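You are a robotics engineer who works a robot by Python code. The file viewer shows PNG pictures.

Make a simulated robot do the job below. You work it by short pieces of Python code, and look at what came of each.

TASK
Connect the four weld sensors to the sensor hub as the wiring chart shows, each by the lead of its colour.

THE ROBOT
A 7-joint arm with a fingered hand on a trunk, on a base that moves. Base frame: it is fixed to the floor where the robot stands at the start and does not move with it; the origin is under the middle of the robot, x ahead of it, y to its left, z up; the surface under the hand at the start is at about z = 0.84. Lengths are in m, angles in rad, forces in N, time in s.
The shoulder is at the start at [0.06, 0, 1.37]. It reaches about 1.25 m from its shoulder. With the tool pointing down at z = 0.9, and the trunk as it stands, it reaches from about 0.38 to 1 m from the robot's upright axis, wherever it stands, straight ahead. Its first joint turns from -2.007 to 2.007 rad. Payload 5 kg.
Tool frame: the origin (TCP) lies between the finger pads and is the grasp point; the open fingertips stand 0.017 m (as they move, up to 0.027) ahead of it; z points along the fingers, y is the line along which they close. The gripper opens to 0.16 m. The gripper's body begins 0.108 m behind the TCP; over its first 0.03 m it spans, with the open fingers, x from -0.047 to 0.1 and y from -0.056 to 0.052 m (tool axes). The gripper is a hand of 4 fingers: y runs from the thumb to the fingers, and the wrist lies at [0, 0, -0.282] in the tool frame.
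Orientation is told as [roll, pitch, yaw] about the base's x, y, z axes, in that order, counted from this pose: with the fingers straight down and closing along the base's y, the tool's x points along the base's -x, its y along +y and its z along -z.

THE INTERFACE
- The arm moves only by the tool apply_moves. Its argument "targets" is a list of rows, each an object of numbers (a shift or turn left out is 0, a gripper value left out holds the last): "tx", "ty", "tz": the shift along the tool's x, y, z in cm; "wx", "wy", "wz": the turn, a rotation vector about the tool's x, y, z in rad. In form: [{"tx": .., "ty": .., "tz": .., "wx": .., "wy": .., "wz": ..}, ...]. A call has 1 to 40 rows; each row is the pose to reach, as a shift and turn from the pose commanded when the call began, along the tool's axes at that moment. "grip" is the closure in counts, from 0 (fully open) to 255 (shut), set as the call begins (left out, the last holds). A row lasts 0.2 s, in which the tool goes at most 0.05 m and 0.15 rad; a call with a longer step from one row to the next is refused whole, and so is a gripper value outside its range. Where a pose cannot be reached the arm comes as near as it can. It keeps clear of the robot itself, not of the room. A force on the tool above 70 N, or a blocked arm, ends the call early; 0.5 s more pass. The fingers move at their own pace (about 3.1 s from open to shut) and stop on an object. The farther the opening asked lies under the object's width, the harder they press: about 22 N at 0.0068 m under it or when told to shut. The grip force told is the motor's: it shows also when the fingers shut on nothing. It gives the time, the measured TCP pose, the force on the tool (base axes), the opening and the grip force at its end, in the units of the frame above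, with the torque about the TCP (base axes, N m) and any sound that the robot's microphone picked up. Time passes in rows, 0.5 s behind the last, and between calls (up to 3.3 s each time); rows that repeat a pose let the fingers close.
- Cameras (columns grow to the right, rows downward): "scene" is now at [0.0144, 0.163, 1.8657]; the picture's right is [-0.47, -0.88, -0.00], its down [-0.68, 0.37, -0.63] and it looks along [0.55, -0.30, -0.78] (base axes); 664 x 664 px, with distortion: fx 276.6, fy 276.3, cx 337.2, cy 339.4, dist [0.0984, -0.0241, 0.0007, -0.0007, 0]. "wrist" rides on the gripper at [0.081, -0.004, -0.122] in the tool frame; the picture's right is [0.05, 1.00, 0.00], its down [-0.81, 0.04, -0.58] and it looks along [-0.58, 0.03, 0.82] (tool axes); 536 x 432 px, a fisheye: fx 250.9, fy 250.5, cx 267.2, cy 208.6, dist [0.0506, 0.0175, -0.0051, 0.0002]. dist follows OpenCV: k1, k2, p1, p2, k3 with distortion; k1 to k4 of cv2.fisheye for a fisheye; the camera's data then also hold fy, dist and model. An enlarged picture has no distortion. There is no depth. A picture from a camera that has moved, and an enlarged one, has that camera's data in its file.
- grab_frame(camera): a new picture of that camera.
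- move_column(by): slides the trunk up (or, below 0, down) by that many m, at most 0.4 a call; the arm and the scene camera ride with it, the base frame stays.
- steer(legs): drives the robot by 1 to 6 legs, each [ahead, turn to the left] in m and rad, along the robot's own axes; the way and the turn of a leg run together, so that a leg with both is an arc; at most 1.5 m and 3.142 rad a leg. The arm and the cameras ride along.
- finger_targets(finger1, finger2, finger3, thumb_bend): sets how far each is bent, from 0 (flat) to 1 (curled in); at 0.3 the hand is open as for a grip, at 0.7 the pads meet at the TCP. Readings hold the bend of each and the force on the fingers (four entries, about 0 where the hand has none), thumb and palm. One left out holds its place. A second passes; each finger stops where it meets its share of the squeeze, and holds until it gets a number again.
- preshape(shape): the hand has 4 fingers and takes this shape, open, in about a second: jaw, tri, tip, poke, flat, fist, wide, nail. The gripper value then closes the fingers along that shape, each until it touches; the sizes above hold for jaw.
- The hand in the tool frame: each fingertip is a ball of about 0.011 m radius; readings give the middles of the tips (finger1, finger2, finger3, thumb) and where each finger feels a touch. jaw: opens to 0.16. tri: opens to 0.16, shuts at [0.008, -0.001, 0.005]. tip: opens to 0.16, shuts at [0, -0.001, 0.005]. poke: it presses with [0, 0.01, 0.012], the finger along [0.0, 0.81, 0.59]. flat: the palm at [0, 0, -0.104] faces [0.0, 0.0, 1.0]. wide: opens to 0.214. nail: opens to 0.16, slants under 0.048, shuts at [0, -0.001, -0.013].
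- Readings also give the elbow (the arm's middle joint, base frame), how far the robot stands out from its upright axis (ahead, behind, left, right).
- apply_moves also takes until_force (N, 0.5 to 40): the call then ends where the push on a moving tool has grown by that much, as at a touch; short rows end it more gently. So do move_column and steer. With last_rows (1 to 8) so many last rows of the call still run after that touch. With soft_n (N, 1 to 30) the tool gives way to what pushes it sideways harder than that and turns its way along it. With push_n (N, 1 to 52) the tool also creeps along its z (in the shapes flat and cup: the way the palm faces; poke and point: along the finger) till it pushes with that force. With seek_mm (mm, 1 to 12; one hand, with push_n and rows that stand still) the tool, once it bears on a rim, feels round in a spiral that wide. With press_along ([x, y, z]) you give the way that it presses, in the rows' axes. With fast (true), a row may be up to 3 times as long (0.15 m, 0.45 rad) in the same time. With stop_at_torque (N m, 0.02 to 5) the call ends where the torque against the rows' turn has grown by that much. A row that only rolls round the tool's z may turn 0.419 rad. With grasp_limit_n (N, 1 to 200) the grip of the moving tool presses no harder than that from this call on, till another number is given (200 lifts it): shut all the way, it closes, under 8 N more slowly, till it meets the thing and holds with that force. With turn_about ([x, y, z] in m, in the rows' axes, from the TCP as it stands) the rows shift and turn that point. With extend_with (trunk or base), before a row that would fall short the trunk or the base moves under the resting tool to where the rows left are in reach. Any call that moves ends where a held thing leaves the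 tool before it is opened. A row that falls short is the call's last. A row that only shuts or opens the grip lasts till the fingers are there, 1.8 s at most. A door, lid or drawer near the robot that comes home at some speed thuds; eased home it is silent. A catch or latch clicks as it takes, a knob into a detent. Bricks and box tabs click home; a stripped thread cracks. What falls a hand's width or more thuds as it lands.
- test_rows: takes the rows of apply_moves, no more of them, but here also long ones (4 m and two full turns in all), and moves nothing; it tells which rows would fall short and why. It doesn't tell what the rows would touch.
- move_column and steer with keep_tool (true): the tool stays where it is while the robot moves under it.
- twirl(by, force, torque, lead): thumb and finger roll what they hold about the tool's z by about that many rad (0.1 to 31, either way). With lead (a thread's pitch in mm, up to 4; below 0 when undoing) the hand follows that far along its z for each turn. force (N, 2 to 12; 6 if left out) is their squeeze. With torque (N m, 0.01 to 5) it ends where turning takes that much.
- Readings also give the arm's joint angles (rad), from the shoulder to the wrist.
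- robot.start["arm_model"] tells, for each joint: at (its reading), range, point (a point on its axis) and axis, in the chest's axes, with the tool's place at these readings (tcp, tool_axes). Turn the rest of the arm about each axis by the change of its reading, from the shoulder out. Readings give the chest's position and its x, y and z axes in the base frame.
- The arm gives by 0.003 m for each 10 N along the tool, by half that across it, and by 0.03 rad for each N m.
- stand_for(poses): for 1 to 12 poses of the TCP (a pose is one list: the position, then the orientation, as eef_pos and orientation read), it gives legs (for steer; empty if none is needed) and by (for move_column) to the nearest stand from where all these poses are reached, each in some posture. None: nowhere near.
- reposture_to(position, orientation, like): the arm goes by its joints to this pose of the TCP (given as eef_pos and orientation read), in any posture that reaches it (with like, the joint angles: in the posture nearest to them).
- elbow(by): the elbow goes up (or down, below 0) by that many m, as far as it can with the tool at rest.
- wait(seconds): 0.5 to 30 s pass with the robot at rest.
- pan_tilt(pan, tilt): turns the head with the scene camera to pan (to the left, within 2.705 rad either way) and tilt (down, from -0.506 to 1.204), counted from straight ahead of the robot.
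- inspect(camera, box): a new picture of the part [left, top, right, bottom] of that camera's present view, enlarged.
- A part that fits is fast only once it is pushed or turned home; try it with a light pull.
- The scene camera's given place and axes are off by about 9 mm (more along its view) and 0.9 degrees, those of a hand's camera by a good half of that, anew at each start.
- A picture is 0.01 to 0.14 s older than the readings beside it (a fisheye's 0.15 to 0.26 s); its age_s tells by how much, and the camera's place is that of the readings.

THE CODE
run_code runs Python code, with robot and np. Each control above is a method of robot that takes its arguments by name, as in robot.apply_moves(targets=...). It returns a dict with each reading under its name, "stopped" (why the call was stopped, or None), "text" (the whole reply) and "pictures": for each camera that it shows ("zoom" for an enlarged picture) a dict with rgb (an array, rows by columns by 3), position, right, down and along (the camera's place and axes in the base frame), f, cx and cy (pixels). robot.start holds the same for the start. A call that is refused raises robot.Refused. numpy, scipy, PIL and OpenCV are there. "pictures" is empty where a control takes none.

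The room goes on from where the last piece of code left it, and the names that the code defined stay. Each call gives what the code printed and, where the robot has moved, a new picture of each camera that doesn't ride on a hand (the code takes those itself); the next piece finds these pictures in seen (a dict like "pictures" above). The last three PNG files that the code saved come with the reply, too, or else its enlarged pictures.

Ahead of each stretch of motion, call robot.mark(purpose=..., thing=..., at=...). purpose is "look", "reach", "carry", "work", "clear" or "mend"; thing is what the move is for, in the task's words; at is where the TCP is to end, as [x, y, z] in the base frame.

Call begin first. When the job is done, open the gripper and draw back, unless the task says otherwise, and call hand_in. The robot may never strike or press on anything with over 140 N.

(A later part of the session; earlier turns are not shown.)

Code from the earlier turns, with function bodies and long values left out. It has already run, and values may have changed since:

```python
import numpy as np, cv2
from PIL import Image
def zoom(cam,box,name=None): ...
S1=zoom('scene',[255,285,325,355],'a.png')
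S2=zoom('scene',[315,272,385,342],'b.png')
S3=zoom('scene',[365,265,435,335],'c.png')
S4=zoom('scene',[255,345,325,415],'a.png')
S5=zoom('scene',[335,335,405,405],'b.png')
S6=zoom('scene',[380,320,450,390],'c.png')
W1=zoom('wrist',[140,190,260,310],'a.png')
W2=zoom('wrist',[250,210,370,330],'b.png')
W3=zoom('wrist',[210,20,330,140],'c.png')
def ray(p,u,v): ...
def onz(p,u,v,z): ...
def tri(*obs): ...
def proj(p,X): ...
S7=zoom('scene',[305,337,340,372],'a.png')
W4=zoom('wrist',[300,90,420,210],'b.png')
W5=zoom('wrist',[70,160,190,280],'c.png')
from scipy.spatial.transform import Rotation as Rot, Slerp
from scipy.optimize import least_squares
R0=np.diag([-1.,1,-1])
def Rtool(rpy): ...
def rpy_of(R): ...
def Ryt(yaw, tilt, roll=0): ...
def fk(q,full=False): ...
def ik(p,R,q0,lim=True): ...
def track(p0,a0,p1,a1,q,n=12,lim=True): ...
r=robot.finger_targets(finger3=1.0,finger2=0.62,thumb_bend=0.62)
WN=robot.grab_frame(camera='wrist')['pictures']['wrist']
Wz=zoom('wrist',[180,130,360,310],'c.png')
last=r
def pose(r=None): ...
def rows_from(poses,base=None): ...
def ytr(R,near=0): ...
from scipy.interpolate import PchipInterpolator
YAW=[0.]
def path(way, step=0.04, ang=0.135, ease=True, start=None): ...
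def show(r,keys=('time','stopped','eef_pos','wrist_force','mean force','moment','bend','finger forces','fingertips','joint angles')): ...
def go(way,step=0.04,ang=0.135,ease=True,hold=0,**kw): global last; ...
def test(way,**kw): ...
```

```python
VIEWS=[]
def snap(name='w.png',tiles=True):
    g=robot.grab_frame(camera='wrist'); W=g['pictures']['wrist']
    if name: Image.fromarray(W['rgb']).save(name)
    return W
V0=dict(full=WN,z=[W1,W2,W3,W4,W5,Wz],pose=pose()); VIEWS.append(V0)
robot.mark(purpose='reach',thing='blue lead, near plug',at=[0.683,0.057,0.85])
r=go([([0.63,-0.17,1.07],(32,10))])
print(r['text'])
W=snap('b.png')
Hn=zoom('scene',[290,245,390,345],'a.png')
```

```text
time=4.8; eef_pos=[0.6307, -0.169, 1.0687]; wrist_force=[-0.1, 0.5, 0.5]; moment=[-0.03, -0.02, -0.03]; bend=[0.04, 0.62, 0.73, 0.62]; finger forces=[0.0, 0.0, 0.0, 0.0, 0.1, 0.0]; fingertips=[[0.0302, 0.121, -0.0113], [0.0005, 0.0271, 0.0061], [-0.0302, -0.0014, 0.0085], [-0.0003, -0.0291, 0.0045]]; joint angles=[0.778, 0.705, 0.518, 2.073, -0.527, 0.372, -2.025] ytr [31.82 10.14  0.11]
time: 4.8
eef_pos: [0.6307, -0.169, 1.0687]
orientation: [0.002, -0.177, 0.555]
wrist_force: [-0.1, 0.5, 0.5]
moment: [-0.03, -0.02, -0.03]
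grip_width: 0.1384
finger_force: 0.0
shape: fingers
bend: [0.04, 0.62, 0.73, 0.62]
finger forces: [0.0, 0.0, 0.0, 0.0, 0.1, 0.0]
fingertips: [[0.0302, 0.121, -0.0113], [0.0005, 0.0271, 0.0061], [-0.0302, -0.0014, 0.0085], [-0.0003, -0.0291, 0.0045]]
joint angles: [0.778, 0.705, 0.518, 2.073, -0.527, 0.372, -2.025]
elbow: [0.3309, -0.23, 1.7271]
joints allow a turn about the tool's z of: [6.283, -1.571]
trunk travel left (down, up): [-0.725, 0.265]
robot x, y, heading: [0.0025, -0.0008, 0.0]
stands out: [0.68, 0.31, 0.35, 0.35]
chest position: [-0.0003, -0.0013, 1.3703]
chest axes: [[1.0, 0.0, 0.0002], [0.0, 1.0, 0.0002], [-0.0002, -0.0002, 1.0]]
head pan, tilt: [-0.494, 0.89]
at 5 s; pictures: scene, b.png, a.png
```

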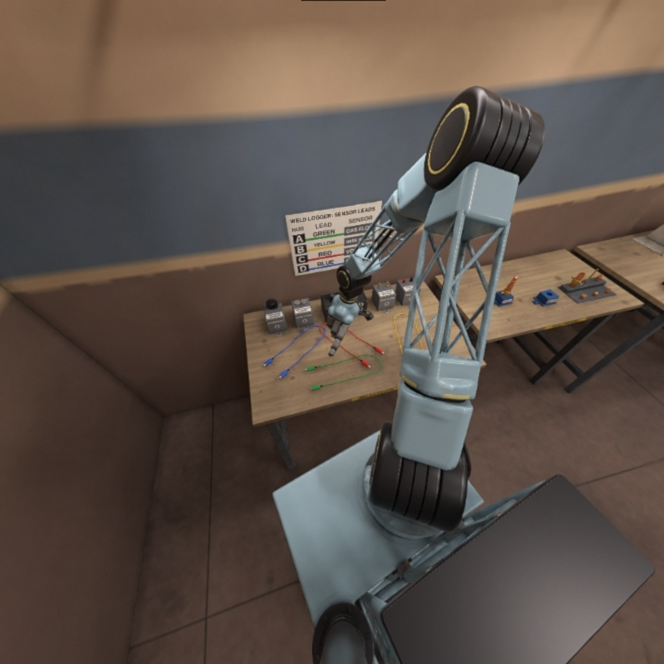

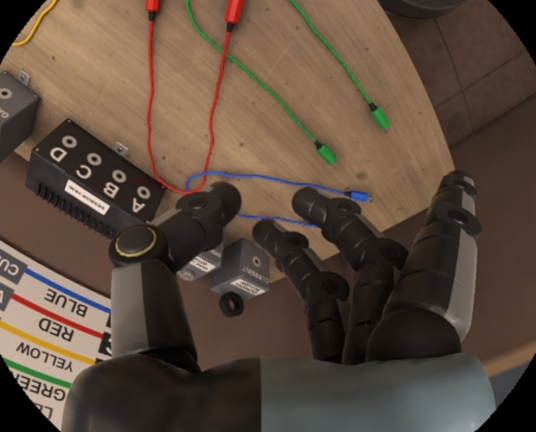

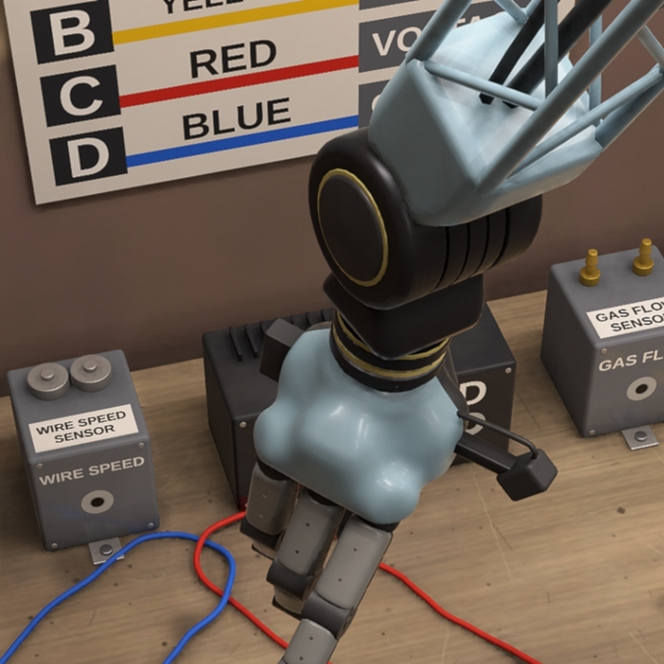

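```python
g=robot.grab_frame(camera='wrist'); print(g['text'])
Za=zoom('wrist',[20,105,170,255],'a.png')
Zb=zoom('wrist',[190,170,330,310],'b.png')
Zc=zoom('wrist',[290,90,410,210],'c.png')
Zd=zoom('wrist',[0,55,90,145]); Ze=zoom('wrist',[130,0,260,130])
V1=dict(full=W,z=[Za,Zb,Zc,Zd,Ze],pose=pose()); VIEWS.append(V1)
```

```text
taken
at 5 s; pictures: a.png, b.png, c.png
```

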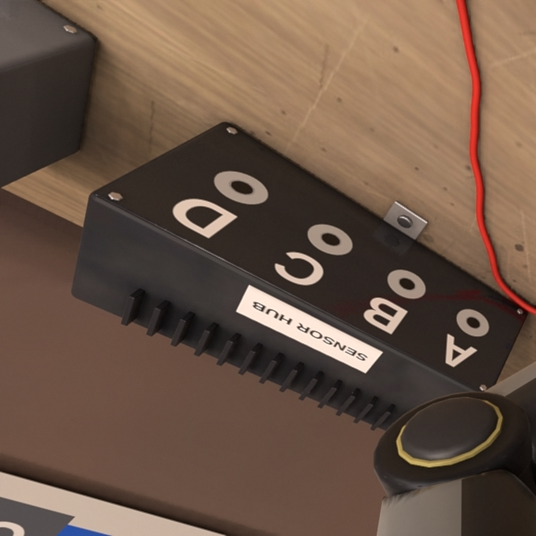

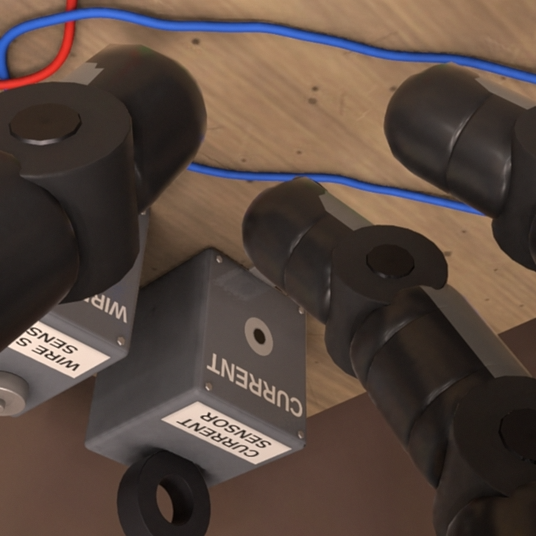

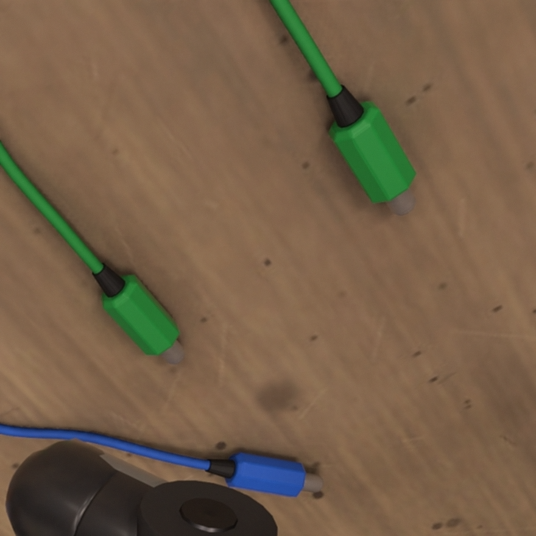

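```python
def ring(p,u,v,rad=45,dbg=False):
    g=cv2.cvtColor(p['rgb'],cv2.COLOR_RGB2GRAY).astype(np.float32); g=cv2.GaussianBlur(g,(0,0),0.8)
    from scipy.ndimage import map_coordinates
    c=np.array([u,v],float)
    for it in range(2):
        pts=[];pin=[]
        for a in np.linspace(0,2*np.pi,72,endpoint=False):
            t=np.arange(0,rad,0.25); d=np.array([np.cos(a),np.sin(a)])
            s=map_coordinates(g,[c[1]+t*d[1],c[0]+t*d[0]],order=1,mode='nearest'); gr=np.gradient(s)
            i=np.argmax(gr[:int(len(t)*0.6)]); j=i+np.argmin(gr[i:])
            pts.append(c+t[j]*d); pin.append(c+t[i]*d)
        pts=np.array(pts,np.float32); pin=np.array(pin,np.float32)
        for k in range(3):
            e=cv2.fitEllipse(pts); th=np.radians(e[2]); M=np.array([[np.cos(th),np.sin(th)],[-np.sin(th),np.cos(th)]])
            res=np.abs(np.linalg.norm((pts-e[0])@M.T/(np.array(e[1])/2),axis=1)-1); pts=pts[res<max(0.03,np.percentile(res,80))]
        c=np.array(e[0])
    if dbg: print(np.round(e[0],1),np.round(e[1],1),np.round(cv2.fitEllipse(pin)[0],1),np.round(cv2.fitEllipse(pin)[1],1))
    return c
def blob(p,u,v,rad=7,sign=1):
    g=cv2.cvtColor(p['rgb'],cv2.COLOR_RGB2GRAY).astype(np.float32); u=int(round(u));v=int(round(v))
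    a=sign*g[v-rad:v+rad+1,u-rad:u+rad+1]; a=a-np.median(np.r_[a[0],a[-1],a[:,0],a[:,-1]]); a=np.clip(a-0.3*a.max(),0,0.3*a.max())
    yy,xx=np.mgrid[-rad:rad+1,-rad:rad+1]; return np.array([u+(a*xx).sum()/a.sum(),v+(a*yy).sum()/a.sum()])
OBS=[]  # (name,cam,picture,u,v)
def add(name,cam,p,u,v,kind=None,rad=None):
    if kind=='ring': u,v=ring(p,u,v,rad or 38,True)
    if kind=='screw': u,v=blob(p,u,v,rad or 7)
    if kind=='speck': u,v=blob(p,u,v,rad or 7,-1)
    OBS.append((name,cam,p,float(u),float(v)))
for n,a,b,c in [('A',(164,407),(389,226),(473,323)),('B',(255,388),(311,210),(406,284)),('C',(345,369),(232,194),(330,239)),('D',(434,351),(151,178),(241,187))]:
    add(n,'s',S2,*a,'ring',27); add(n,'w',W2,*b,'ring',26); add(n,'w',Za,*c,'ring',32 if n in 'CD' else 23)
add('gas','s',S3,208,366,'ring',27); add('gas','w',W1,400,216,'ring',28)
add('volt','w',W1,150,167,'ring',30)
add('cur','s',S1,208,394,'ring',30); add('cur','w',Zb,259,336,'ring',25)
add('wire','s',S1,467,340,'ring',30)
for n,a,b,c in [('hTL',(110,352),(455,301),(483,387)),('hTR',(489,274),(108,236),(115,196)),('hBL',(117,466),(412,188),(519,311)),('hBR',(478,390),(104,125),(231,130))]:
    add(n,'s',S2,*a,'screw'); add(n,'w',W2,*b,'screw'); add(n,'w',Za,*c,'screw',9 if n[2]=='R' else 4)
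add('gBL','s',S3,136,430,'screw');add('gBL','w',W1,470,185,'screw');add('gBL','w',Za,70,29,'screw',10)
Image.fromarray(Zd['rgb']).save('a.png'); Image.fromarray(Ze['rgb']).save('b.png')
```

```text
[163.5 407.1] [31.3 46.1] [163.6 407.5] [12.9 18.7]
[388.2 225.3] [24.7 43.6] [388.5 224.8] [10.1 18. ]
[472.2 322.3] [24.3 34.9] [472.9 322.2] [ 9.6 14.3]
[254.6 388.1] [31.  45.9] [254.8 388.5] [12.8 18.6]
[311.  209.9] [26.1 43.3] [311.3 209.5] [10.4 17.4]
[406.1 283.8] [25.8 40.4] [406.6 283.5] [10.4 16.4]
[344.9 369.3] [30.6 45.5] [344.8 369.9] [12.3 18.7]
[231.7 194.2] [27.3 42.8] [232.  193.8] [11.1 17.5]
[329.7 239.1] [27.3 46.9] [330.4 239. ] [11.1 19.1]
[434.  350.9] [30.  45.6] [434.1 351.3] [12.4 18.6]
[150.1 178. ] [28.5 42.5] [150.4 177.5] [11.5 17.2]
[240.6 187.3] [28.8 56.7] [241.5 187.1] [11.7 22.8]
[208.1 366.4] [28.8 45.7] [208.2 366.8] [11.8 18.6]
[399.4 216.3] [30.6 43.5] [399.7 215.9] [12.5 17.7]
[150.8 167.1] [30.8 48.7] [151.1 166.5] [12.6 19.8]
[208.3 393. ] [32.7 48.3] [208.2 393.5] [13.6 19.7]
[258.3 336.2] [24.4 40.9] [259. 336.] [10.  16.3]
[468. 339.] [32.2 46.6] [468.  339.5] [13.3 19. ]
at 5 s; pictures: a.png, b.png
```

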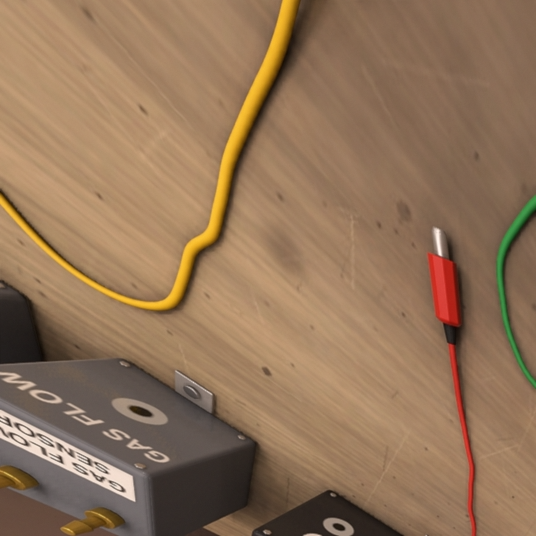

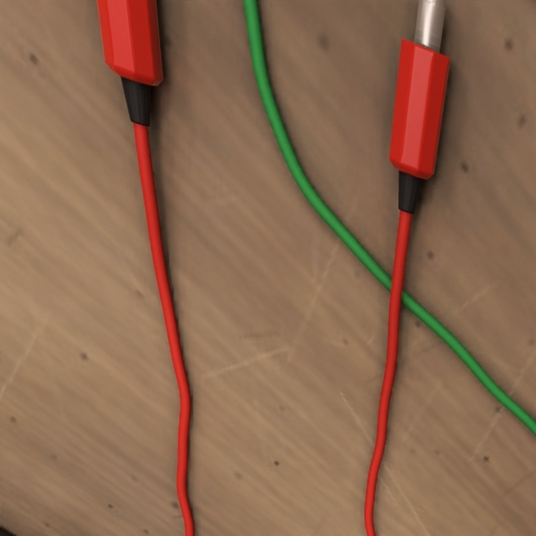

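```python
add('gas','w',Zd,139,411,'ring',34)
def projN(p,X):
    d=X-p['position']; c=np.stack([d@p['right'],d@p['down'],d@p['along']],-1)
    zz=np.where(c[...,2]>1e-3,c[...,2],np.nan)
    return np.stack([p['cx']+p['f']*c[...,0]/zz,p['cy']+p['f']*c[...,1]/zz],-1)
CAL=dict(w=np.zeros(6),s=np.zeros(6)); ZT=0.84
def cor(p,cam,cal=None):
    d=(cal or CAL)[cam]; R=np.stack([p['right'],p['down'],p['along']],1).astype(float)
    U,_,Vt=np.linalg.svd(R); R=U@Vt
    q=dict(p); q['position']=np.array(p['position'])+R@d[:3]; R2=R@Rot.from_rotvec(d[3:]).as_matrix()
    q['right'],q['down'],q['along']=R2.T; return q
GX=np.arange(0.38,0.98,0.0006); GY=np.arange(-0.72,0.22,0.0006)
def ortho(p,cam,z=None):
    X=np.stack(list(np.meshgrid(GX,GY,indexing='ij'))+[np.full((len(GX),len(GY)),z or ZT)],-1)
    uv=np.nan_to_num(projN(cor(p,cam),X),nan=-99).astype(np.float32)
    im=cv2.remap(p['rgb'],uv[...,0],uv[...,1],cv2.INTER_LINEAR)
    h,w_=p['rgb'].shape[:2]; m=(uv[...,0]>2)&(uv[...,0]<w_-3)&(uv[...,1]>2)&(uv[...,1]<h-3)
    hsv=cv2.cvtColor(im,cv2.COLOR_RGB2HSV)
    wood=m&(hsv[...,0]>=7)&(hsv[...,0]<=21)&(hsv[...,1]>50)&(hsv[...,1]<150)&(hsv[...,2]>55)
    wood=cv2.morphologyEx(wood.astype(np.uint8),cv2.MORPH_CLOSE,np.ones((3,3),np.uint8))
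    g=np.log(cv2.cvtColor(im,cv2.COLOR_RGB2GRAY).astype(np.float32)+5)
    hp=cv2.GaussianBlur(g,(0,0),1.3)-cv2.GaussianBlur(g,(0,0),7)
    return hp,wood,im
def tmatch(pa,ca,pb,cb,srch=40,h=26,thr=0.72,maxn=14):
    A,ma,_=ortho(pa,ca);B,mb,_=ortho(pb,cb)
    ok=cv2.erode(ma,np.ones((2*h+15,2*h+15),np.uint8),borderValue=0)
    okb=cv2.erode(mb,np.ones((2*h+5,2*h+5),np.uint8),borderValue=0)
    if not ok.any() or not okb.any(): return []
    pts=cv2.goodFeaturesToTrack(A,60,0.05,30,mask=ok&cv2.dilate(okb,np.ones((srch,srch),np.uint8)),blockSize=7); out=[]
    if pts is None: return []
    for x,y in pts.reshape(-1,2).astype(int):
        if min(x,y)<h+srch or y+h+srch>=A.shape[0] or x+h+srch>=A.shape[1]: continue
        c=cv2.matchTemplate(B[y-h-srch:y+h+srch+1,x-h-srch:x+h+srch+1],A[y-h:y+h+1,x-h:x+h+1],cv2.TM_CCOEFF_NORMED)
        j,i=np.unravel_index(np.argmax(c),c.shape)
        if c[j,i]<thr or min(i,j)==0 or max(i,j)==2*srch or not okb[y+j-srch,x+i-srch]: continue
        dj=0.5*(c[j-1,i]-c[j+1,i])/(c[j-1,i]-2*c[j,i]+c[j+1,i]); di=0.5*(c[j,i-1]-c[j,i+1])/(c[j,i-1]-2*c[j,i]+c[j,i+1])
        Xa=np.array([GX[y],GY[x],ZT]); Xb=Xa+np.array([j+dj-srch,i+di-srch,0])*0.0006
        out.append((c[j,i],ca,pa,projN(cor(pa,ca),Xa),cb,pb,projN(cor(pb,cb),Xb),Xb-Xa))
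    out.sort(key=lambda t:-t[0]); return out[:maxn]
TM=[]
SZ=[S1,S2,S3,S4,S5,S6]
for a in V0['z']:
    for b in V1['z']:
        m=tmatch(a,'w',b,'w'); TM+=m
        if m: print('ww',len(m),np.median([t[-1] for t in m],0))
for a in V0['z']+V1['z']:
    for b in SZ:
        m=tmatch(a,'w',b,'s',maxn=6); TM+=m
        if m: print('ws',len(m),np.median([t[-1] for t in m],0))
```

```text
[137.1 423.9] [46.9 67. ] [135.4 422. ] [32.1 35.1]
ww 4 [0.0034 0.01   0.    ]
ww 5 [0.0043 0.0106 0.    ]
ww 4 [0.0041 0.0103 0.    ]
ww 1 [0.0044 0.0122 0.    ]
ww 1 [0.0025 0.011  0.    ]
ww 3 [0.0038 0.0107 0.    ]
ww 4 [0.0038 0.0113 0.    ]
ww 6 [0.0044 0.0107 0.    ]
ww 14 [0.0032 0.0104 0.    ]
ww 2 [0.0042 0.0117 0.    ]
ws 1 [-0.0053  0.0166  0.    ]
ws 3 [-0.0107 -0.006   0.    ]
ws 6 [-0.0108 -0.0051  0.    ]
ws 6 [-0.0109 -0.0057  0.    ]
ws 2 [-0.0102 -0.0054  0.    ]
ws 6 [-0.0099 -0.006   0.    ]
ws 1 [-0.0104 -0.005   0.    ]
ws 6 [-0.0107 -0.0044  0.    ]
ws 1 [-0.0102 -0.0054  0.    ]
ws 6 [-0.0101 -0.0079  0.    ]
ws 1 [-0.0096 -0.0074  0.    ]
ws 6 [-0.0106 -0.005   0.    ]
ws 5 [-0.0105 -0.0059  0.    ]
ws 5 [-0.0101 -0.0054  0.    ]
ws 6 [-0.0101 -0.0059  0.    ]
ws 6 [-0.0149 -0.0157  0.    ]
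ws 2 [-0.015  -0.0158  0.    ]
ws 1 [-0.0168 -0.0168  0.    ]
ws 6 [-0.0151 -0.017   0.    ]
ws 6 [-0.0147 -0.0155  0.    ]
ws 5 [-0.0138 -0.0159  0.    ]
ws 6 [-0.013  -0.0162  0.    ]
ws 6 [-0.013  -0.0164  0.    ]
ws 3 [-0.0149 -0.016   0.    ]
ws 3 [-0.0145 -0.0159  0.    ]
at 5 s; pictures: none, as the robot has not moved
```

```python
OBS.pop(); OBS.append(('gas','w',Zd,138.6,411.0))
def dirs(p,cam,cal,uv):
    q=cor(p,cam,cal); d=q['right']*(uv[0]-q['cx'])/q['f']+q['down']*(uv[1]-q['cy'])/q['f']+q['along']
    return q['position'],d/np.linalg.norm(d)
def prep(p,uv):
    R=np.stack([p['right'],p['down'],p['along']],1).astype(float);U,_,Vt=np.linalg.svd(R);R=U@Vt
    d=np.array([(uv[0]-p['cx'])/p['f'],(uv[1]-p['cy'])/p['f'],1]); return np.array(p['position'],float),R,d/np.linalg.norm(d)
EXTRA=[]  # (picture,u,v,known point in base frame,sigma)
def solve(verbose=True,zfix=None):
    global ZT,PTS
    names=sorted({o[0] for o in OBS}); names=[n for n in names if sum(o[0]==n for o in OBS)>=2]
    items=[(names.index(o[0]),o[1],o[2],o[3:5]) for o in OBS if o[0] in names]
    k=len(names)
    for t in TM: items+=[(k,t[1],t[2],t[3]),(k,t[4],t[5],t[6])]; k+=1
    idx=np.array([i[0] for i in items]); isw=np.array([i[1]=='w' for i in items])
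    pr=[prep(i[2],i[3]) for i in items]; O=np.array([a[0] for a in pr]);Rm=np.array([a[1] for a in pr]);D=np.array([a[2] for a in pr])
    # one small pose error for each wrist stop
    keys=[tuple(np.round(a[0],4)) for a in pr]; uk=sorted({kk for kk,w_ in zip(keys,isw) if w_}); vi=np.array([uk.index(kk) if w_ else -1 for kk,w_ in zip(keys,isw)])
    nn=len(names)
    def f(x,ret=False):
        cw,cs,zt=x[:6],x[6:12],x[12]; pv=np.vstack([x[13:].reshape(-1,6),np.zeros(6)])
        c=np.where(isw[:,None],cw,cs)+pv[vi]
        o=O+np.einsum('nij,nj->ni',Rm,c[:,:3]); d=np.einsum('nij,nj->ni',Rm,Rot.from_rotvec(c[:,3:]).apply(D))
        wt=np.where(isw,1,0.5)
        M=(np.eye(3)-d[:,:,None]*d[:,None,:])*wt[:,None,None]**2; A=np.zeros((k,3,3));b=np.zeros((k,3)); np.add.at(A,idx,M); np.add.at(b,idx,np.einsum('nij,nj->ni',M,o))
        A[nn:,2,2]+=50;b[nn:,2]+=50*zt
        X=np.linalg.solve(A,b[...,None])[...,0]
        e=X[idx]-o; e=e-d*(e*d).sum(1)[:,None]
        if ret: return X,e
        res=[(e*wt[:,None]).ravel()/0.0003,cw[:3]/0.004,cw[3:]/0.007,cs[:3]/0.008,cs[3:]/0.012,(pv[:-1,:3]/0.0003).ravel(),(pv[:-1,3:]/0.001).ravel()]
        hs=[X[names.index(n)][2] for n in ('A','B','C','D') if n in names]; res.append((np.array(hs)-np.mean(hs))/0.0002)
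        for p,u,v,Xk,sg in EXTRA:
            oo,dd=dirs(p,'w',dict(w=cw),(u,v)); ee=Xk-oo; res.append((ee-dd*(ee@dd))/sg)
        if zfix: res.append([(zt-zfix[0])/zfix[1]])
        return np.concatenate(res)
    s=least_squares(f,np.r_[CAL['w'],CAL['s'],ZT,np.zeros(6*len(uk))],loss='soft_l1',x_scale=0.001)
    CAL['w'],CAL['s'],ZT=s.x[:6],s.x[6:12],s.x[12]; X,e=f(s.x,True); PTS={n:X[i] for i,n in enumerate(names)}
    sd=np.sqrt(np.diag(np.linalg.inv(s.jac.T@s.jac)))
    if verbose:
        print('w',CAL['w'],'sd',sd[:6]);print('s',CAL['s']);print('table',ZT,sd[12],'med res',np.median(np.linalg.norm(e,axis=1)),'max',np.linalg.norm(e,axis=1).max())
        print('stops',s.x[13:].reshape(-1,6))
        for n in names: print(n,PTS[n],np.linalg.norm(e[idx==names.index(n)],axis=1))
solve()
```

```text
w [ 0.009  -0.0059 -0.0116  0.0007  0.0071 -0.0042] sd [0.0044 0.0061 0.0075 0.0017 0.0043 0.0049]
s [ 0.0064  0.0067 -0.0154  0.0014 -0.0164  0.0001]
table 0.843926636624008 0.009867345820139605 med res 6.911903311006051e-05 max 0.017701361601741034
stops [[ 0.0001  0.      0.     -0.0004  0.0004  0.0005]
 [ 0.     -0.      0.     -0.0003  0.0001  0.0002]
 [-0.0001 -0.     -0.0001  0.001  -0.0004 -0.0009]]
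A [ 0.8626 -0.247   0.8886] [0.0002 0.     0.0001]
B [ 0.8523 -0.2951  0.8885] [0.0001 0.0001 0.0001]
C [ 0.8418 -0.3435  0.8885] [0.0001 0.     0.    ]
D [ 0.8313 -0.3918  0.8886] [0.0002 0.     0.0001]
cur [0.92   0.0186 0.8886] [0. 0.]
gBL [ 0.8097 -0.4915  0.8524] [0.0002 0.     0.0001]
gas [ 0.8017 -0.527   0.8891] [0.0005 0.0002 0.0003]
hBL [ 0.8678 -0.2209  0.8527] [0.0001 0.0001 0.0001]
hBR [ 0.8248 -0.4177  0.8514] [0.0007 0.0008 0.001 ]
hTL [ 0.8681 -0.2205  0.9372] [0.0003 0.0001 0.0002]
hTR [ 0.8253 -0.4178  0.9372] [0.0002 0.     0.    ]
at 5 s; pictures: none, as the robot has not moved
```

```python
def wz(p,u,v,z,cam='w'): return onz(cor(p,cam),u,v,z)
a=wz(Zc,210,466,ZT+0.009);b=wz(Zc,321,483,ZT+0.009); print(a,b,np.degrees(np.arctan2(*(b-a)[1::-1])),np.linalg.norm(b-a))
a2=wz(S4,320,231,ZT+0.009,'s');b2=wz(S4,229,316,ZT+0.009,'s'); print(a2,b2,np.degrees(np.arctan2(*(b2-a2)[1::-1])))
pt,Rt=pose(); print(proj(Zb,pt+Rt@[0,-0.001,0.0053]),proj(cor(Zb,'w'),pt+Rt@[0,-0.001,0.0053]),Zb['f'])
hd=np.degrees(np.arctan2(*(b2-a2)[1::-1])); dv=(b2-a2)/np.linalg.norm(b2-a2); G=a2+dv*0.024
r=go([(G-dv*0.02+[0,0,0.075],(hd,22))])
W=snap('b.png'); Za=zoom('wrist',[190,90,350,250],'c.png')
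```

```text
[0.6912 0.0564 0.8529] [0.6677 0.1084 0.8529] 114.30315161978635 0.05709005610966689
[0.6904 0.0541 0.8529] [0.6674 0.1067 0.8529] 113.62224699097553
[287.7768  92.6681] [233.2872 128.8434] 894.1
time=8.0; eef_pos=[0.6891, 0.0591, 0.928]; wrist_force=[-0.1, -1.0, -0.8]; moment=[-0.01, 0.01, -0.03]; bend=[0.04, 0.62, 0.88, 0.62]; finger forces=[0.0, 0.0, 0.0, 0.0, 0.0, 0.0]; fingertips=[[0.0302, 0.121, -0.0113], [-0.0002, 0.0264, 0.0061], [-0.0294, -0.0234, -0.0242], [-0.0003, -0.0291, 0.0045]]; joint angles=[0.73, 1.368, 0.977, 1.709, -0.956, 0.845, -2.978] ytr [113.79  21.83   0.  ]
at 8 s; pictures: scene, b.png, c.png
```

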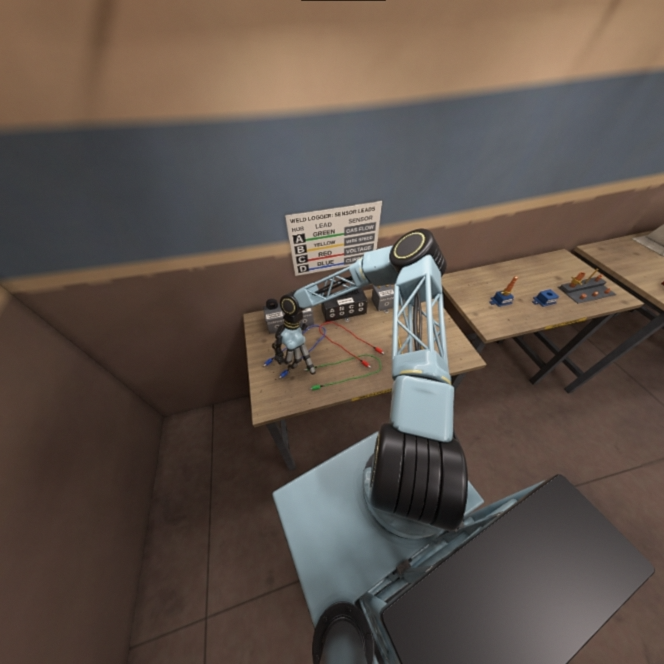

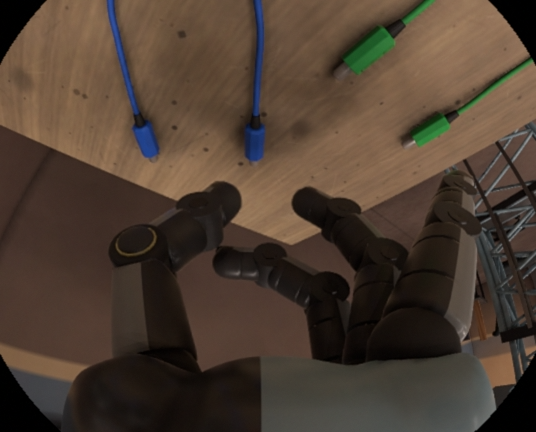

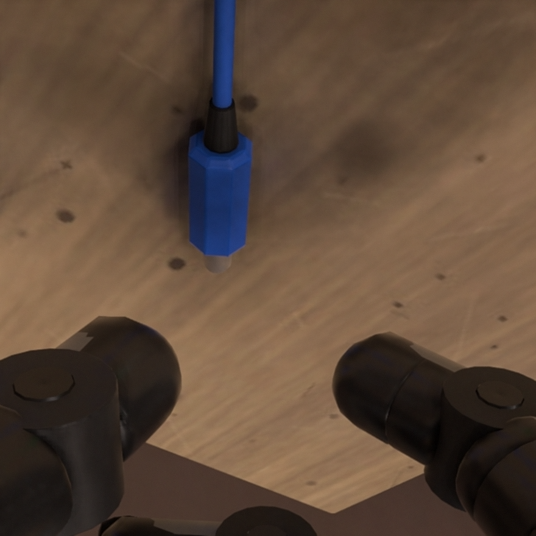

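```python
def tiles(boxes): return [zoom('wrist',b) for b in boxes]
Zt=tiles([[60,10,200,150],[170,0,310,140],[280,0,420,140],[360,50,480,170]])
V2=dict(full=W,z=[Za]+Zt,pose=pose()); VIEWS.append(V2)
pt,Rt=pose()
EXTRA=[(Za,256.5,381,pt+Rt@[-0.0003,-0.00135,0.0053],0.001)]
def link(V,others,maxn=6,srch=40):
    global TM
    for a in V['z']:
        for b,cb in others:
            m=tmatch(a,'w',b,cb,maxn=maxn,srch=srch)
            if m:
                md=np.median([t[-1] for t in m],0); m=[t for t in m if np.linalg.norm(t[-1]-md)<0.003]; TM+=m
                print(cb,len(m),md)
TM=[t for t in TM if t[0]>0.8]
link(V2,[(b,'w') for b in V1['z']+V0['z']]+[(b,'s') for b in (S1,S4,S7)],srch=45)
solve()
```

```text
w 4 [-0.0047  0.013   0.    ]
s 4 [-0.0051  0.0122  0.    ]
s 3 [-0.0033  0.0115  0.    ]
s 1 [-0.0036  0.0117  0.    ]
w 1 [-0.0053  0.012   0.    ]
s 1 [-0.0056  0.0114  0.    ]
w 1 [-0.0053  0.0112  0.    ]
s 2 [-0.0061  0.0113  0.    ]
w [ 0.0004 -0.0043 -0.0123 -0.0019  0.0017  0.0038] sd [0.0008 0.0012 0.0014 0.0015 0.0018 0.0022]
s [ 0.004  -0.0007 -0.0233  0.0015 -0.012   0.0079]
table 0.841514148998232 0.001653132220397078 med res 6.618934083867074e-05 max 0.01792232869901394
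stops [[ 0.0001  0.0001  0.     -0.0008  0.0006  0.0005]
 [ 0.0001  0.0001 -0.0002 -0.0007  0.0004  0.0002]
 [-0.0003 -0.0001  0.      0.002  -0.0013 -0.0024]
 [ 0.0001 -0.0001  0.0001  0.0003  0.0002  0.0004]]
A [ 0.8723 -0.2567  0.887 ] [0.0002 0.     0.0001]
B [ 0.8614 -0.3054  0.8868] [0.0002 0.0001 0.0001]
C [ 0.8503 -0.3542  0.8868] [0.0001 0.     0.    ]
D [ 0.8392 -0.403   0.8869] [0.0003 0.     0.0001]
cur [0.933  0.0117 0.8872] [0. 0.]
gBL [ 0.8165 -0.5036  0.8501] [0.0002 0.     0.0001]
gas [ 0.8079 -0.5396  0.8872] [0.0005 0.0002 0.0003]
hBL [ 0.878  -0.2304  0.8506] [0.0002 0.     0.0001]
hBR [ 0.8324 -0.4292  0.8492] [0.0006 0.0009 0.001 ]
hTL [ 0.8781 -0.2301  0.9362] [0.0003 0.0001 0.0002]
hTR [ 0.8328 -0.4293  0.936 ] [0.0001 0.0001 0.0001]
at 8 s; pictures: 046_zoom.png, 047_zoom.png, 048_zoom.png
```

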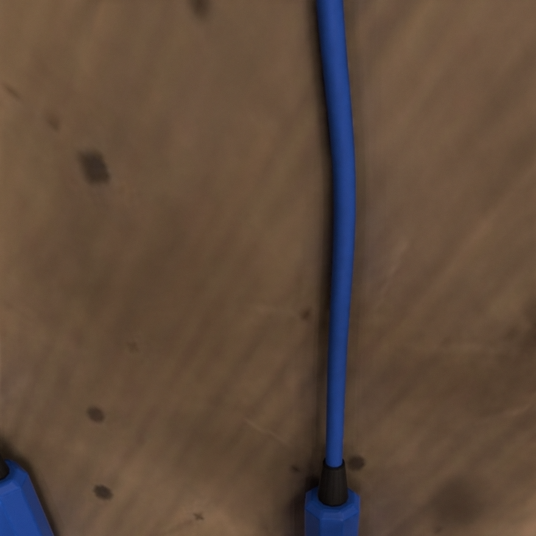

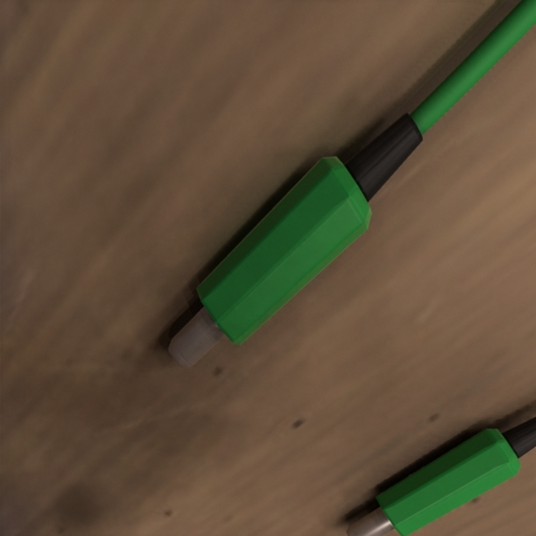

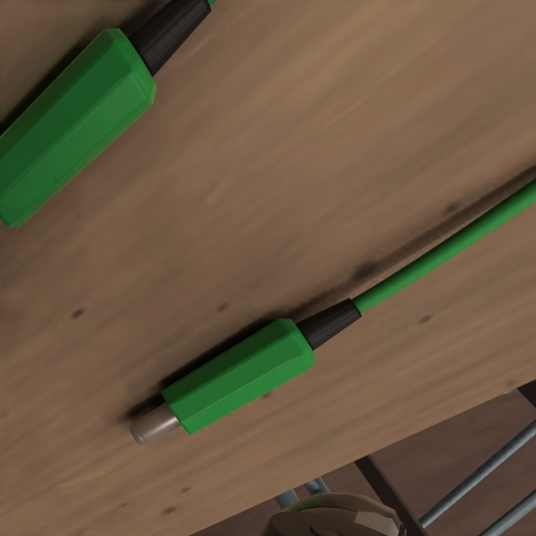

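```python
def prune():
    global TM
    keep=[]
    for t in TM:
        a=onz(cor(t[2],t[1]),*t[3],ZT);b=onz(cor(t[5],t[4]),*t[6],ZT)
        if np.linalg.norm(a-b)<0.003: keep.append(t)
    print('pruned',len(TM)-len(keep)); TM=keep
prune(); solve(False); print(CAL,ZT)
HUE=dict(blue=(100,125),green=(45,85),red=(172,186),yellow=(19,32))
def cmask(p,col):
    hsv=cv2.cvtColor(cv2.GaussianBlur(p['rgb'],(0,0),0.7),cv2.COLOR_RGB2HSV).astype(int); lo,hi=HUE[col]; h=hsv[...,0].copy()
    if col=='red': h[h<90]+=180
    return ((h>=lo)&(h<=hi)&(hsv[...,1]>(165 if col=='yellow' else 135))&(hsv[...,2]>(55 if col=='yellow' else 32))).astype(np.uint8)
DIM=dict(w=0.018,L=0.034,ch=0.002,pin=0.014,pr=0.0045,boot=0.012)
def pR(x): return Rot.from_euler('ZYX',[x[3],-x[4],x[5]]).as_matrix()   # x: shoulder centre, heading, pitch(up+), roll
def octa(s,w): 
    a=np.radians(22.5+45*np.arange(8)); r=w/2/np.cos(np.radians(22.5)); return np.stack([np.full(8,s),r*np.cos(a),r*np.sin(a)],1)
def body(x,D):
    V=np.vstack([octa(0,D['w']),octa(-D['L']+D['ch'],D['w']),octa(-D['L'],D['w']-2*D['ch'])]); return V@pR(x).T+x[:3]
def circ(s,r,x):
    a=np.linspace(0,2*np.pi,24,endpoint=False); return np.stack([np.full(24,s),r*np.cos(a),r*np.sin(a)],1)@pR(x).T+x[:3]
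from scipy.spatial import ConvexHull
def sdist(P,uv):
    E=ConvexHull(uv).equations; return (P@E[:,:2].T+E[:,2]).max(1)
def contour(p,cam,col,x):
    q=cor(p,cam); m=cmask(p,col); uv=projN(q,body(x,DIM)); sc=q['f']/((x[:3]-q['position'])@q['along'])
    k=max(3,int(0.0065*sc))|1
    mo=cv2.morphologyEx(m,cv2.MORPH_OPEN,cv2.getStructuringElement(cv2.MORPH_ELLIPSE,(k,k)))
    n,lab,st,cen=cv2.connectedComponentsWithStats(mo); i=1+np.argmin(np.linalg.norm(cen[1:]-uv.mean(0),axis=1))
    m=m&cv2.dilate((lab==i).astype(np.uint8),cv2.getStructuringElement(cv2.MORPH_ELLIPSE,(k//2|1,k//2|1)))
    c=max(cv2.findContours(m,cv2.RETR_EXTERNAL,cv2.CHAIN_APPROX_NONE)[0],key=len).reshape(-1,2).astype(float)
    return q,c,sc
def draw(p,cam,x,name=None,D=None,extra=()):
    D=D or DIM; q=cor(p,cam); s=2; im=cv2.resize(p['rgb'],None,fx=s,fy=s,interpolation=cv2.INTER_CUBIC); im=(255*(im/255.)**0.65).astype(np.uint8)
    def poly(V,c):
        uv=projN(q,V); h=uv[ConvexHull(uv).vertices]; cv2.polylines(im,[(((h+0.5)*s-0.5)*16).astype(np.int32)],True,c,1,cv2.LINE_AA,4)
    B=body(x,D); poly(B,(255,255,255)); poly(B[16:],(255,255,255))
    poly(np.vstack([circ(0,D['pr'],x),circ(D['pin']-0.0015,D['pr'],x),circ(D['pin'],D['pr']-0.0015,x)]),(0,255,255))
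    poly(np.vstack([circ(-D['L'],0.0045,x),circ(-D['L']-D['boot'],0.003,x)]),(255,0,255))
    for V,c in extra: poly(V,c)
    if name: Image.fromarray(im).save(name)
    return im
def fitplug(pics,col,x0,sig,dims=False,prior=None):
    x0=np.array(x0,float); C=[contour(p,c,col,x0) for p,c in pics]
    def un(z):
        D=dict(DIM)
        if dims: D['w'],D['L']=z[6],z[7]
        return z[:6],D
    def f(z,cut):
        x,D=un(z); res=[]
        for (q,c,sc),(p,cam) in zip(C,pics):
            d=(sdist(c,projN(q,body(x,D)))+0.5)/sc
            d=np.where(d<0,-cut*np.tanh(-d/cut),np.sign(d)*np.sqrt(2*cut*(np.sqrt(d*d+cut*cut)-cut)))
            res.append(d/0.0002/np.sqrt(len(c)/30)*(1 if cam=='w' else 0.4))
        res.append((x-x0)/np.array(sig))
        if prior: res.append(prior(x,D))
        return np.concatenate(res)
    z=np.r_[x0,DIM['w'],DIM['L']] if dims else x0.copy()
    for cut in (0.01,0.002,0.0007,0.0003):
        s=least_squares(f,z,args=(cut,),x_scale=np.r_[[0.001]*3,[0.03]*3,[0.001]*2][:len(z)],diff_step=None); z=s.x
    return z,2*s.cost
def table_plug(pics,col,tip,boot,dims=False):
    d=np.array(tip)-boot; d[2]=0; d/=np.linalg.norm(d); sh=(np.array(tip)+boot)/2+d*(DIM['L']+DIM['boot']-DIM['pin'])/2; sh[2]=ZT+DIM['w']/2
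    return fitplug(pics,col,np.r_[sh,np.arctan2(d[1],d[0]),0,0],[0.02,0.02,0.01,0.3,0.01,0.03],dims,prior=lambda x,D:[(x[2]-ZT-D['w']/2)/0.0002])
zc=ZT+0.009
xg,c=table_plug([(Zt[2],'w'),(Zc,'w')],'green',wz(Zt[2],178,356,zc),wz(Zt[2],416,125,zc),True); print(xg,c)
xb,c=table_plug([(Za,'w'),(Zc,'w')],'blue',wz(Za,217,262,zc),wz(Za,223,104,zc),True); print(xb,c)
draw(Zt[2],'w',xg[:6],'a.png',dict(DIM,w=xg[6],L=xg[7])); draw(Za,'w',xb[:6],'b.png',dict(DIM,w=xb[6],L=xb[7])); print(Za['f'])
```

```text
pruned 6
{'w': array([ 0.0002, -0.0042, -0.0123, -0.0013,  0.0017,  0.0043]), 's': array([ 0.0023, -0.0012, -0.0236,  0.001 , -0.0106,  0.0082])} 0.8414170571769368
[ 0.6639 -0.0181  0.8491  1.3597  0.006  -0.002   0.0159  0.0363] 63.348121818350315
[ 0.6846  0.0942  0.8499  1.9546 -0.0075 -0.0341  0.0163  0.0339] 84.42700177818826
763.2
at 8 s; pictures: a.png, b.png
```

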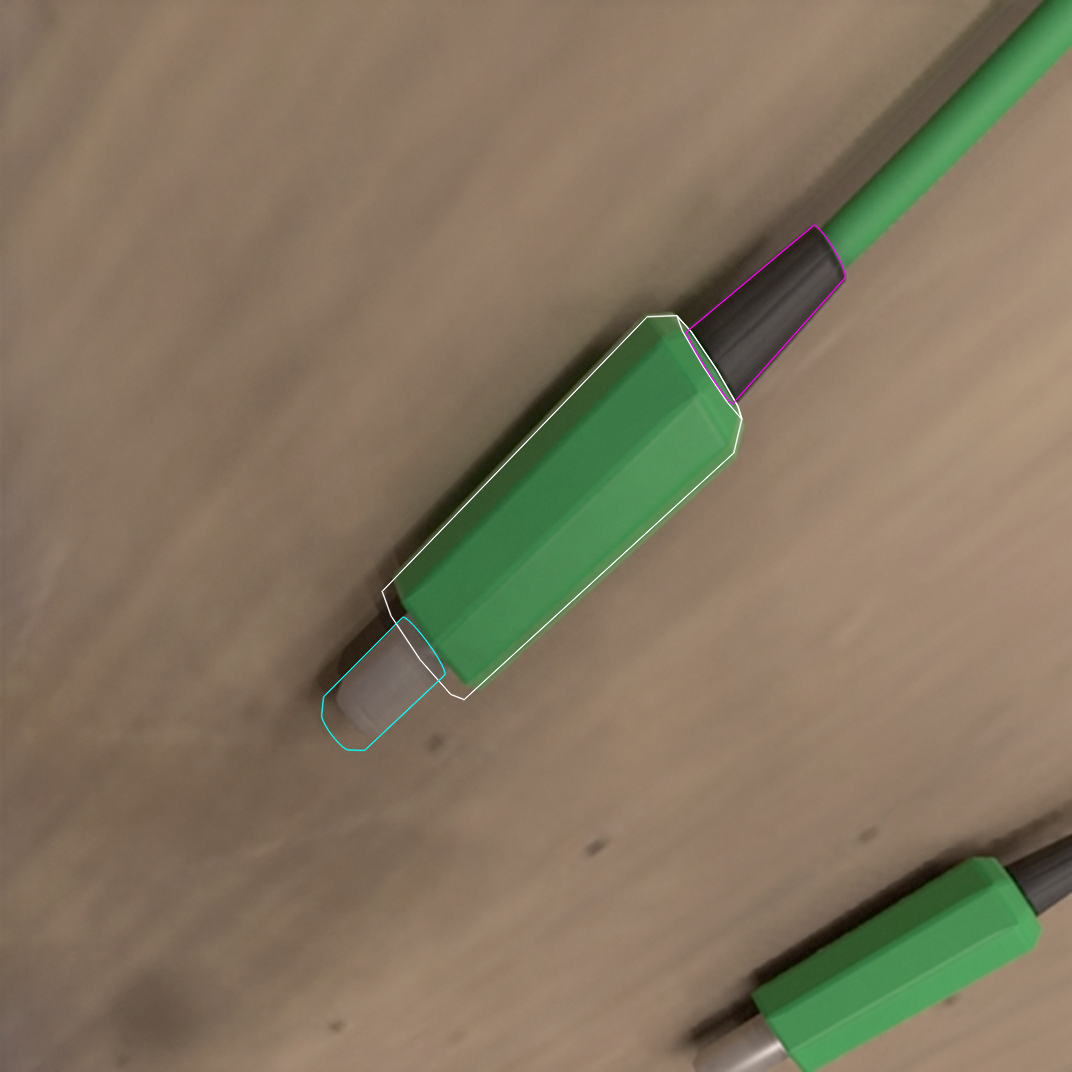

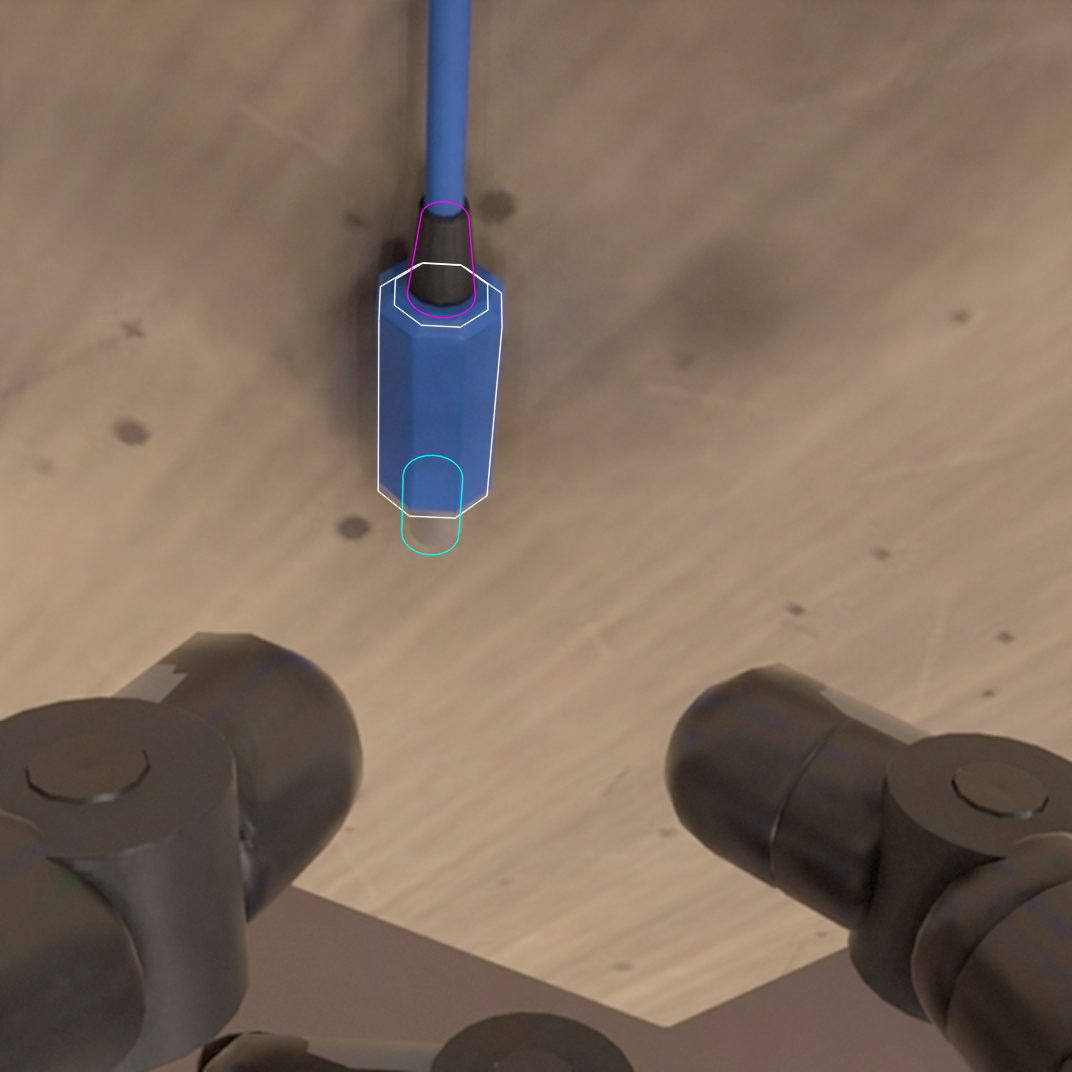

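```python
Za2=zoom('wrist',[190,90,350,250])
print(Za['position'],Za2['position'],Za['age_s'],Za2['age_s'],Za['along'],Za2['along'],[z['position'] for z in Zt])
ga=cv2.cvtColor(Za['rgb'],cv2.COLOR_RGB2GRAY).astype(np.float32);gb=cv2.cvtColor(Za2['rgb'],cv2.COLOR_RGB2GRAY).astype(np.float32)
print(cv2.phaseCorrelate(ga[50:300,100:400],gb[50:300,100:400]))
print([z['position'] for z in V1['z']],V1['full']['position'])
W2f=snap(None)
Image.fromarray(np.hstack([W['rgb'],W2f['rgb']])).save('a.png')
Image.fromarray(np.hstack([Za['rgb'],Za2['rgb']])).save('b.png')
```

```text
[ 0.7402 -0.0507  1.0127] [ 0.7402 -0.0507  1.0127] 0.202 0.202 [-0.3664  0.7564 -0.5418] [-0.3664  0.7564 -0.5418] [array([ 0.7402, -0.0507,  1.0127]), array([ 0.7402, -0.0507,  1.0127]), array([ 0.7402, -0.0507,  1.0127]), array([ 0.7402, -0.0507,  1.0127])]
((-0.012547520367832021, 0.011169291589681052), 0.9948658541870117)
[array([ 0.5463, -0.2259,  1.1767]), array([ 0.5463, -0.2259,  1.1767]), array([ 0.5463, -0.2259,  1.1767]), array([ 0.5463, -0.2259,  1.1767]), array([ 0.5463, -0.2259,  1.1767])] [ 0.5463 -0.2259  1.1767]
at 8 s; pictures: a.png, b.png
```

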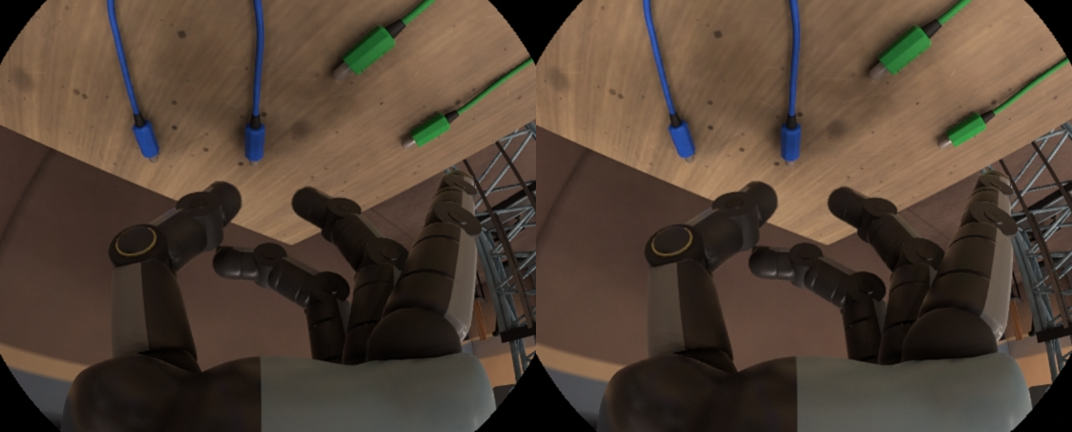

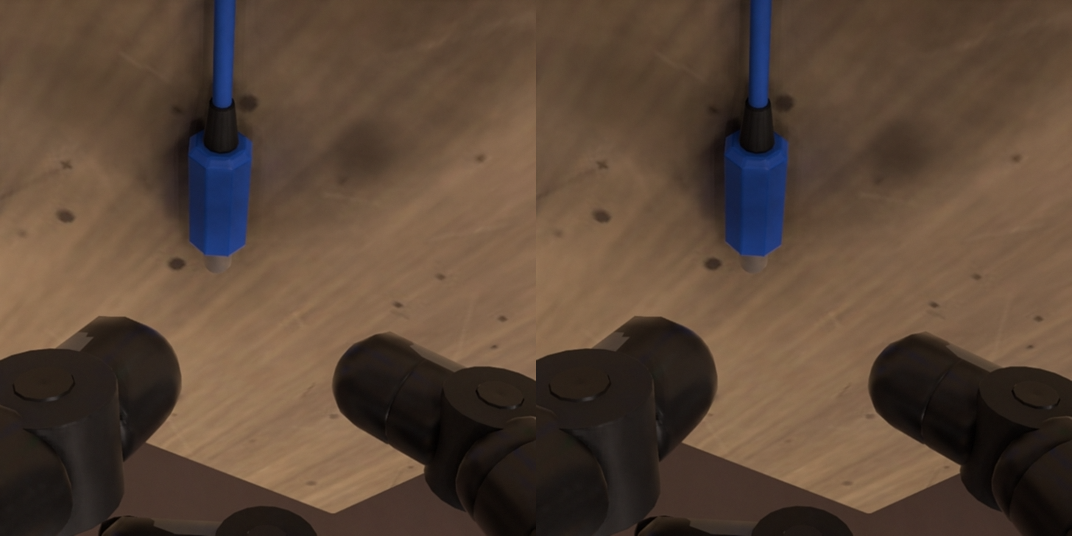

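```python
DIM.update(w=0.016,L=0.034,pin=0.014)
def intool(p,u,v,xplane,ps=None):
    pt,Rt=ps or pose(); o,d=ray(cor(p,'w'),u,v); o=Rt.T@(o-pt); d=Rt.T@d; return o+d*(xplane-o[0])/d[0]
Zf=zoom('wrist',[205,205,365,365],'a.png')
for n,(u,v,xp) in dict(tip3=(228,263,-0.03),dip3=(270,251,-0.018),pip3=(335,283,-0.018)).items(): print(n,intool(W,u,v,xp))
zc=ZT+0.008
xb,c=table_plug([(Za,'w')],'blue',wz(Za,217,262,zc),wz(Za,223,104,zc)); print('b2',xb,np.degrees(xb[3]),c)
xg1,c=table_plug([(Zt[2],'w')],'green',wz(Zt[2],178,356,zc),wz(Zt[2],416,125,zc)); print('g1',xg1,c)
xg2,c=table_plug([(Zt[3],'w')],'green',wz(Zt[3],135,438,zc),wz(Zt[3],356,305,zc)); print('g2',xg2,c)
draw(Za,'w',xb,'b.png'); draw(Zt[2],'w',xg1,'c.png')
PINCH=np.array([-0.0002,-0.0012,0.0053])
def grasp_pose(x,tilt,back=0.025,h=0.011,roll=0,near=0):
    yaw=np.degrees(x[3]); yaw+=360*round((near-yaw)/360); R=Ryt(yaw,tilt,roll)
    c=x[:3]-back*np.array([np.cos(x[3]),np.sin(x[3]),0]); c[2]=ZT+h
    return c-R@PINCH,(yaw,tilt,roll)
for t in (20,25,28):
    p,a=grasp_pose(xb,t,near=113); print(t,p,p+Ryt(*a)@[0.0302,0.121,-0.0113])
```

```text
tip3 [-0.03   -0.0216 -0.0226]
dip3 [-0.018   0.0048 -0.0221]
pip3 [-0.018   0.041  -0.0465]
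b2 [ 0.6845  0.0931  0.8494  1.9689 -0.0018 -0.003 ] 112.80872266015189 21.27641862441457
g1 [ 0.6637 -0.0203  0.8495  1.3621 -0.0036 -0.0068] 16.474621245079767
g2 [ 0.5653  0.0004  0.8495  1.3669 -0.0019 -0.014 ] 14.882317159114448
20 [0.6939 0.0677 0.8573] [ 0.5949 -0.0089  0.8576]
25 [0.6941 0.0673 0.8571] [ 0.595  -0.0092  0.8546]
28 [0.6941 0.0671 0.857 ] [ 0.595  -0.0093  0.8528]
at 8 s; pictures: a.png, b.png, c.png
```

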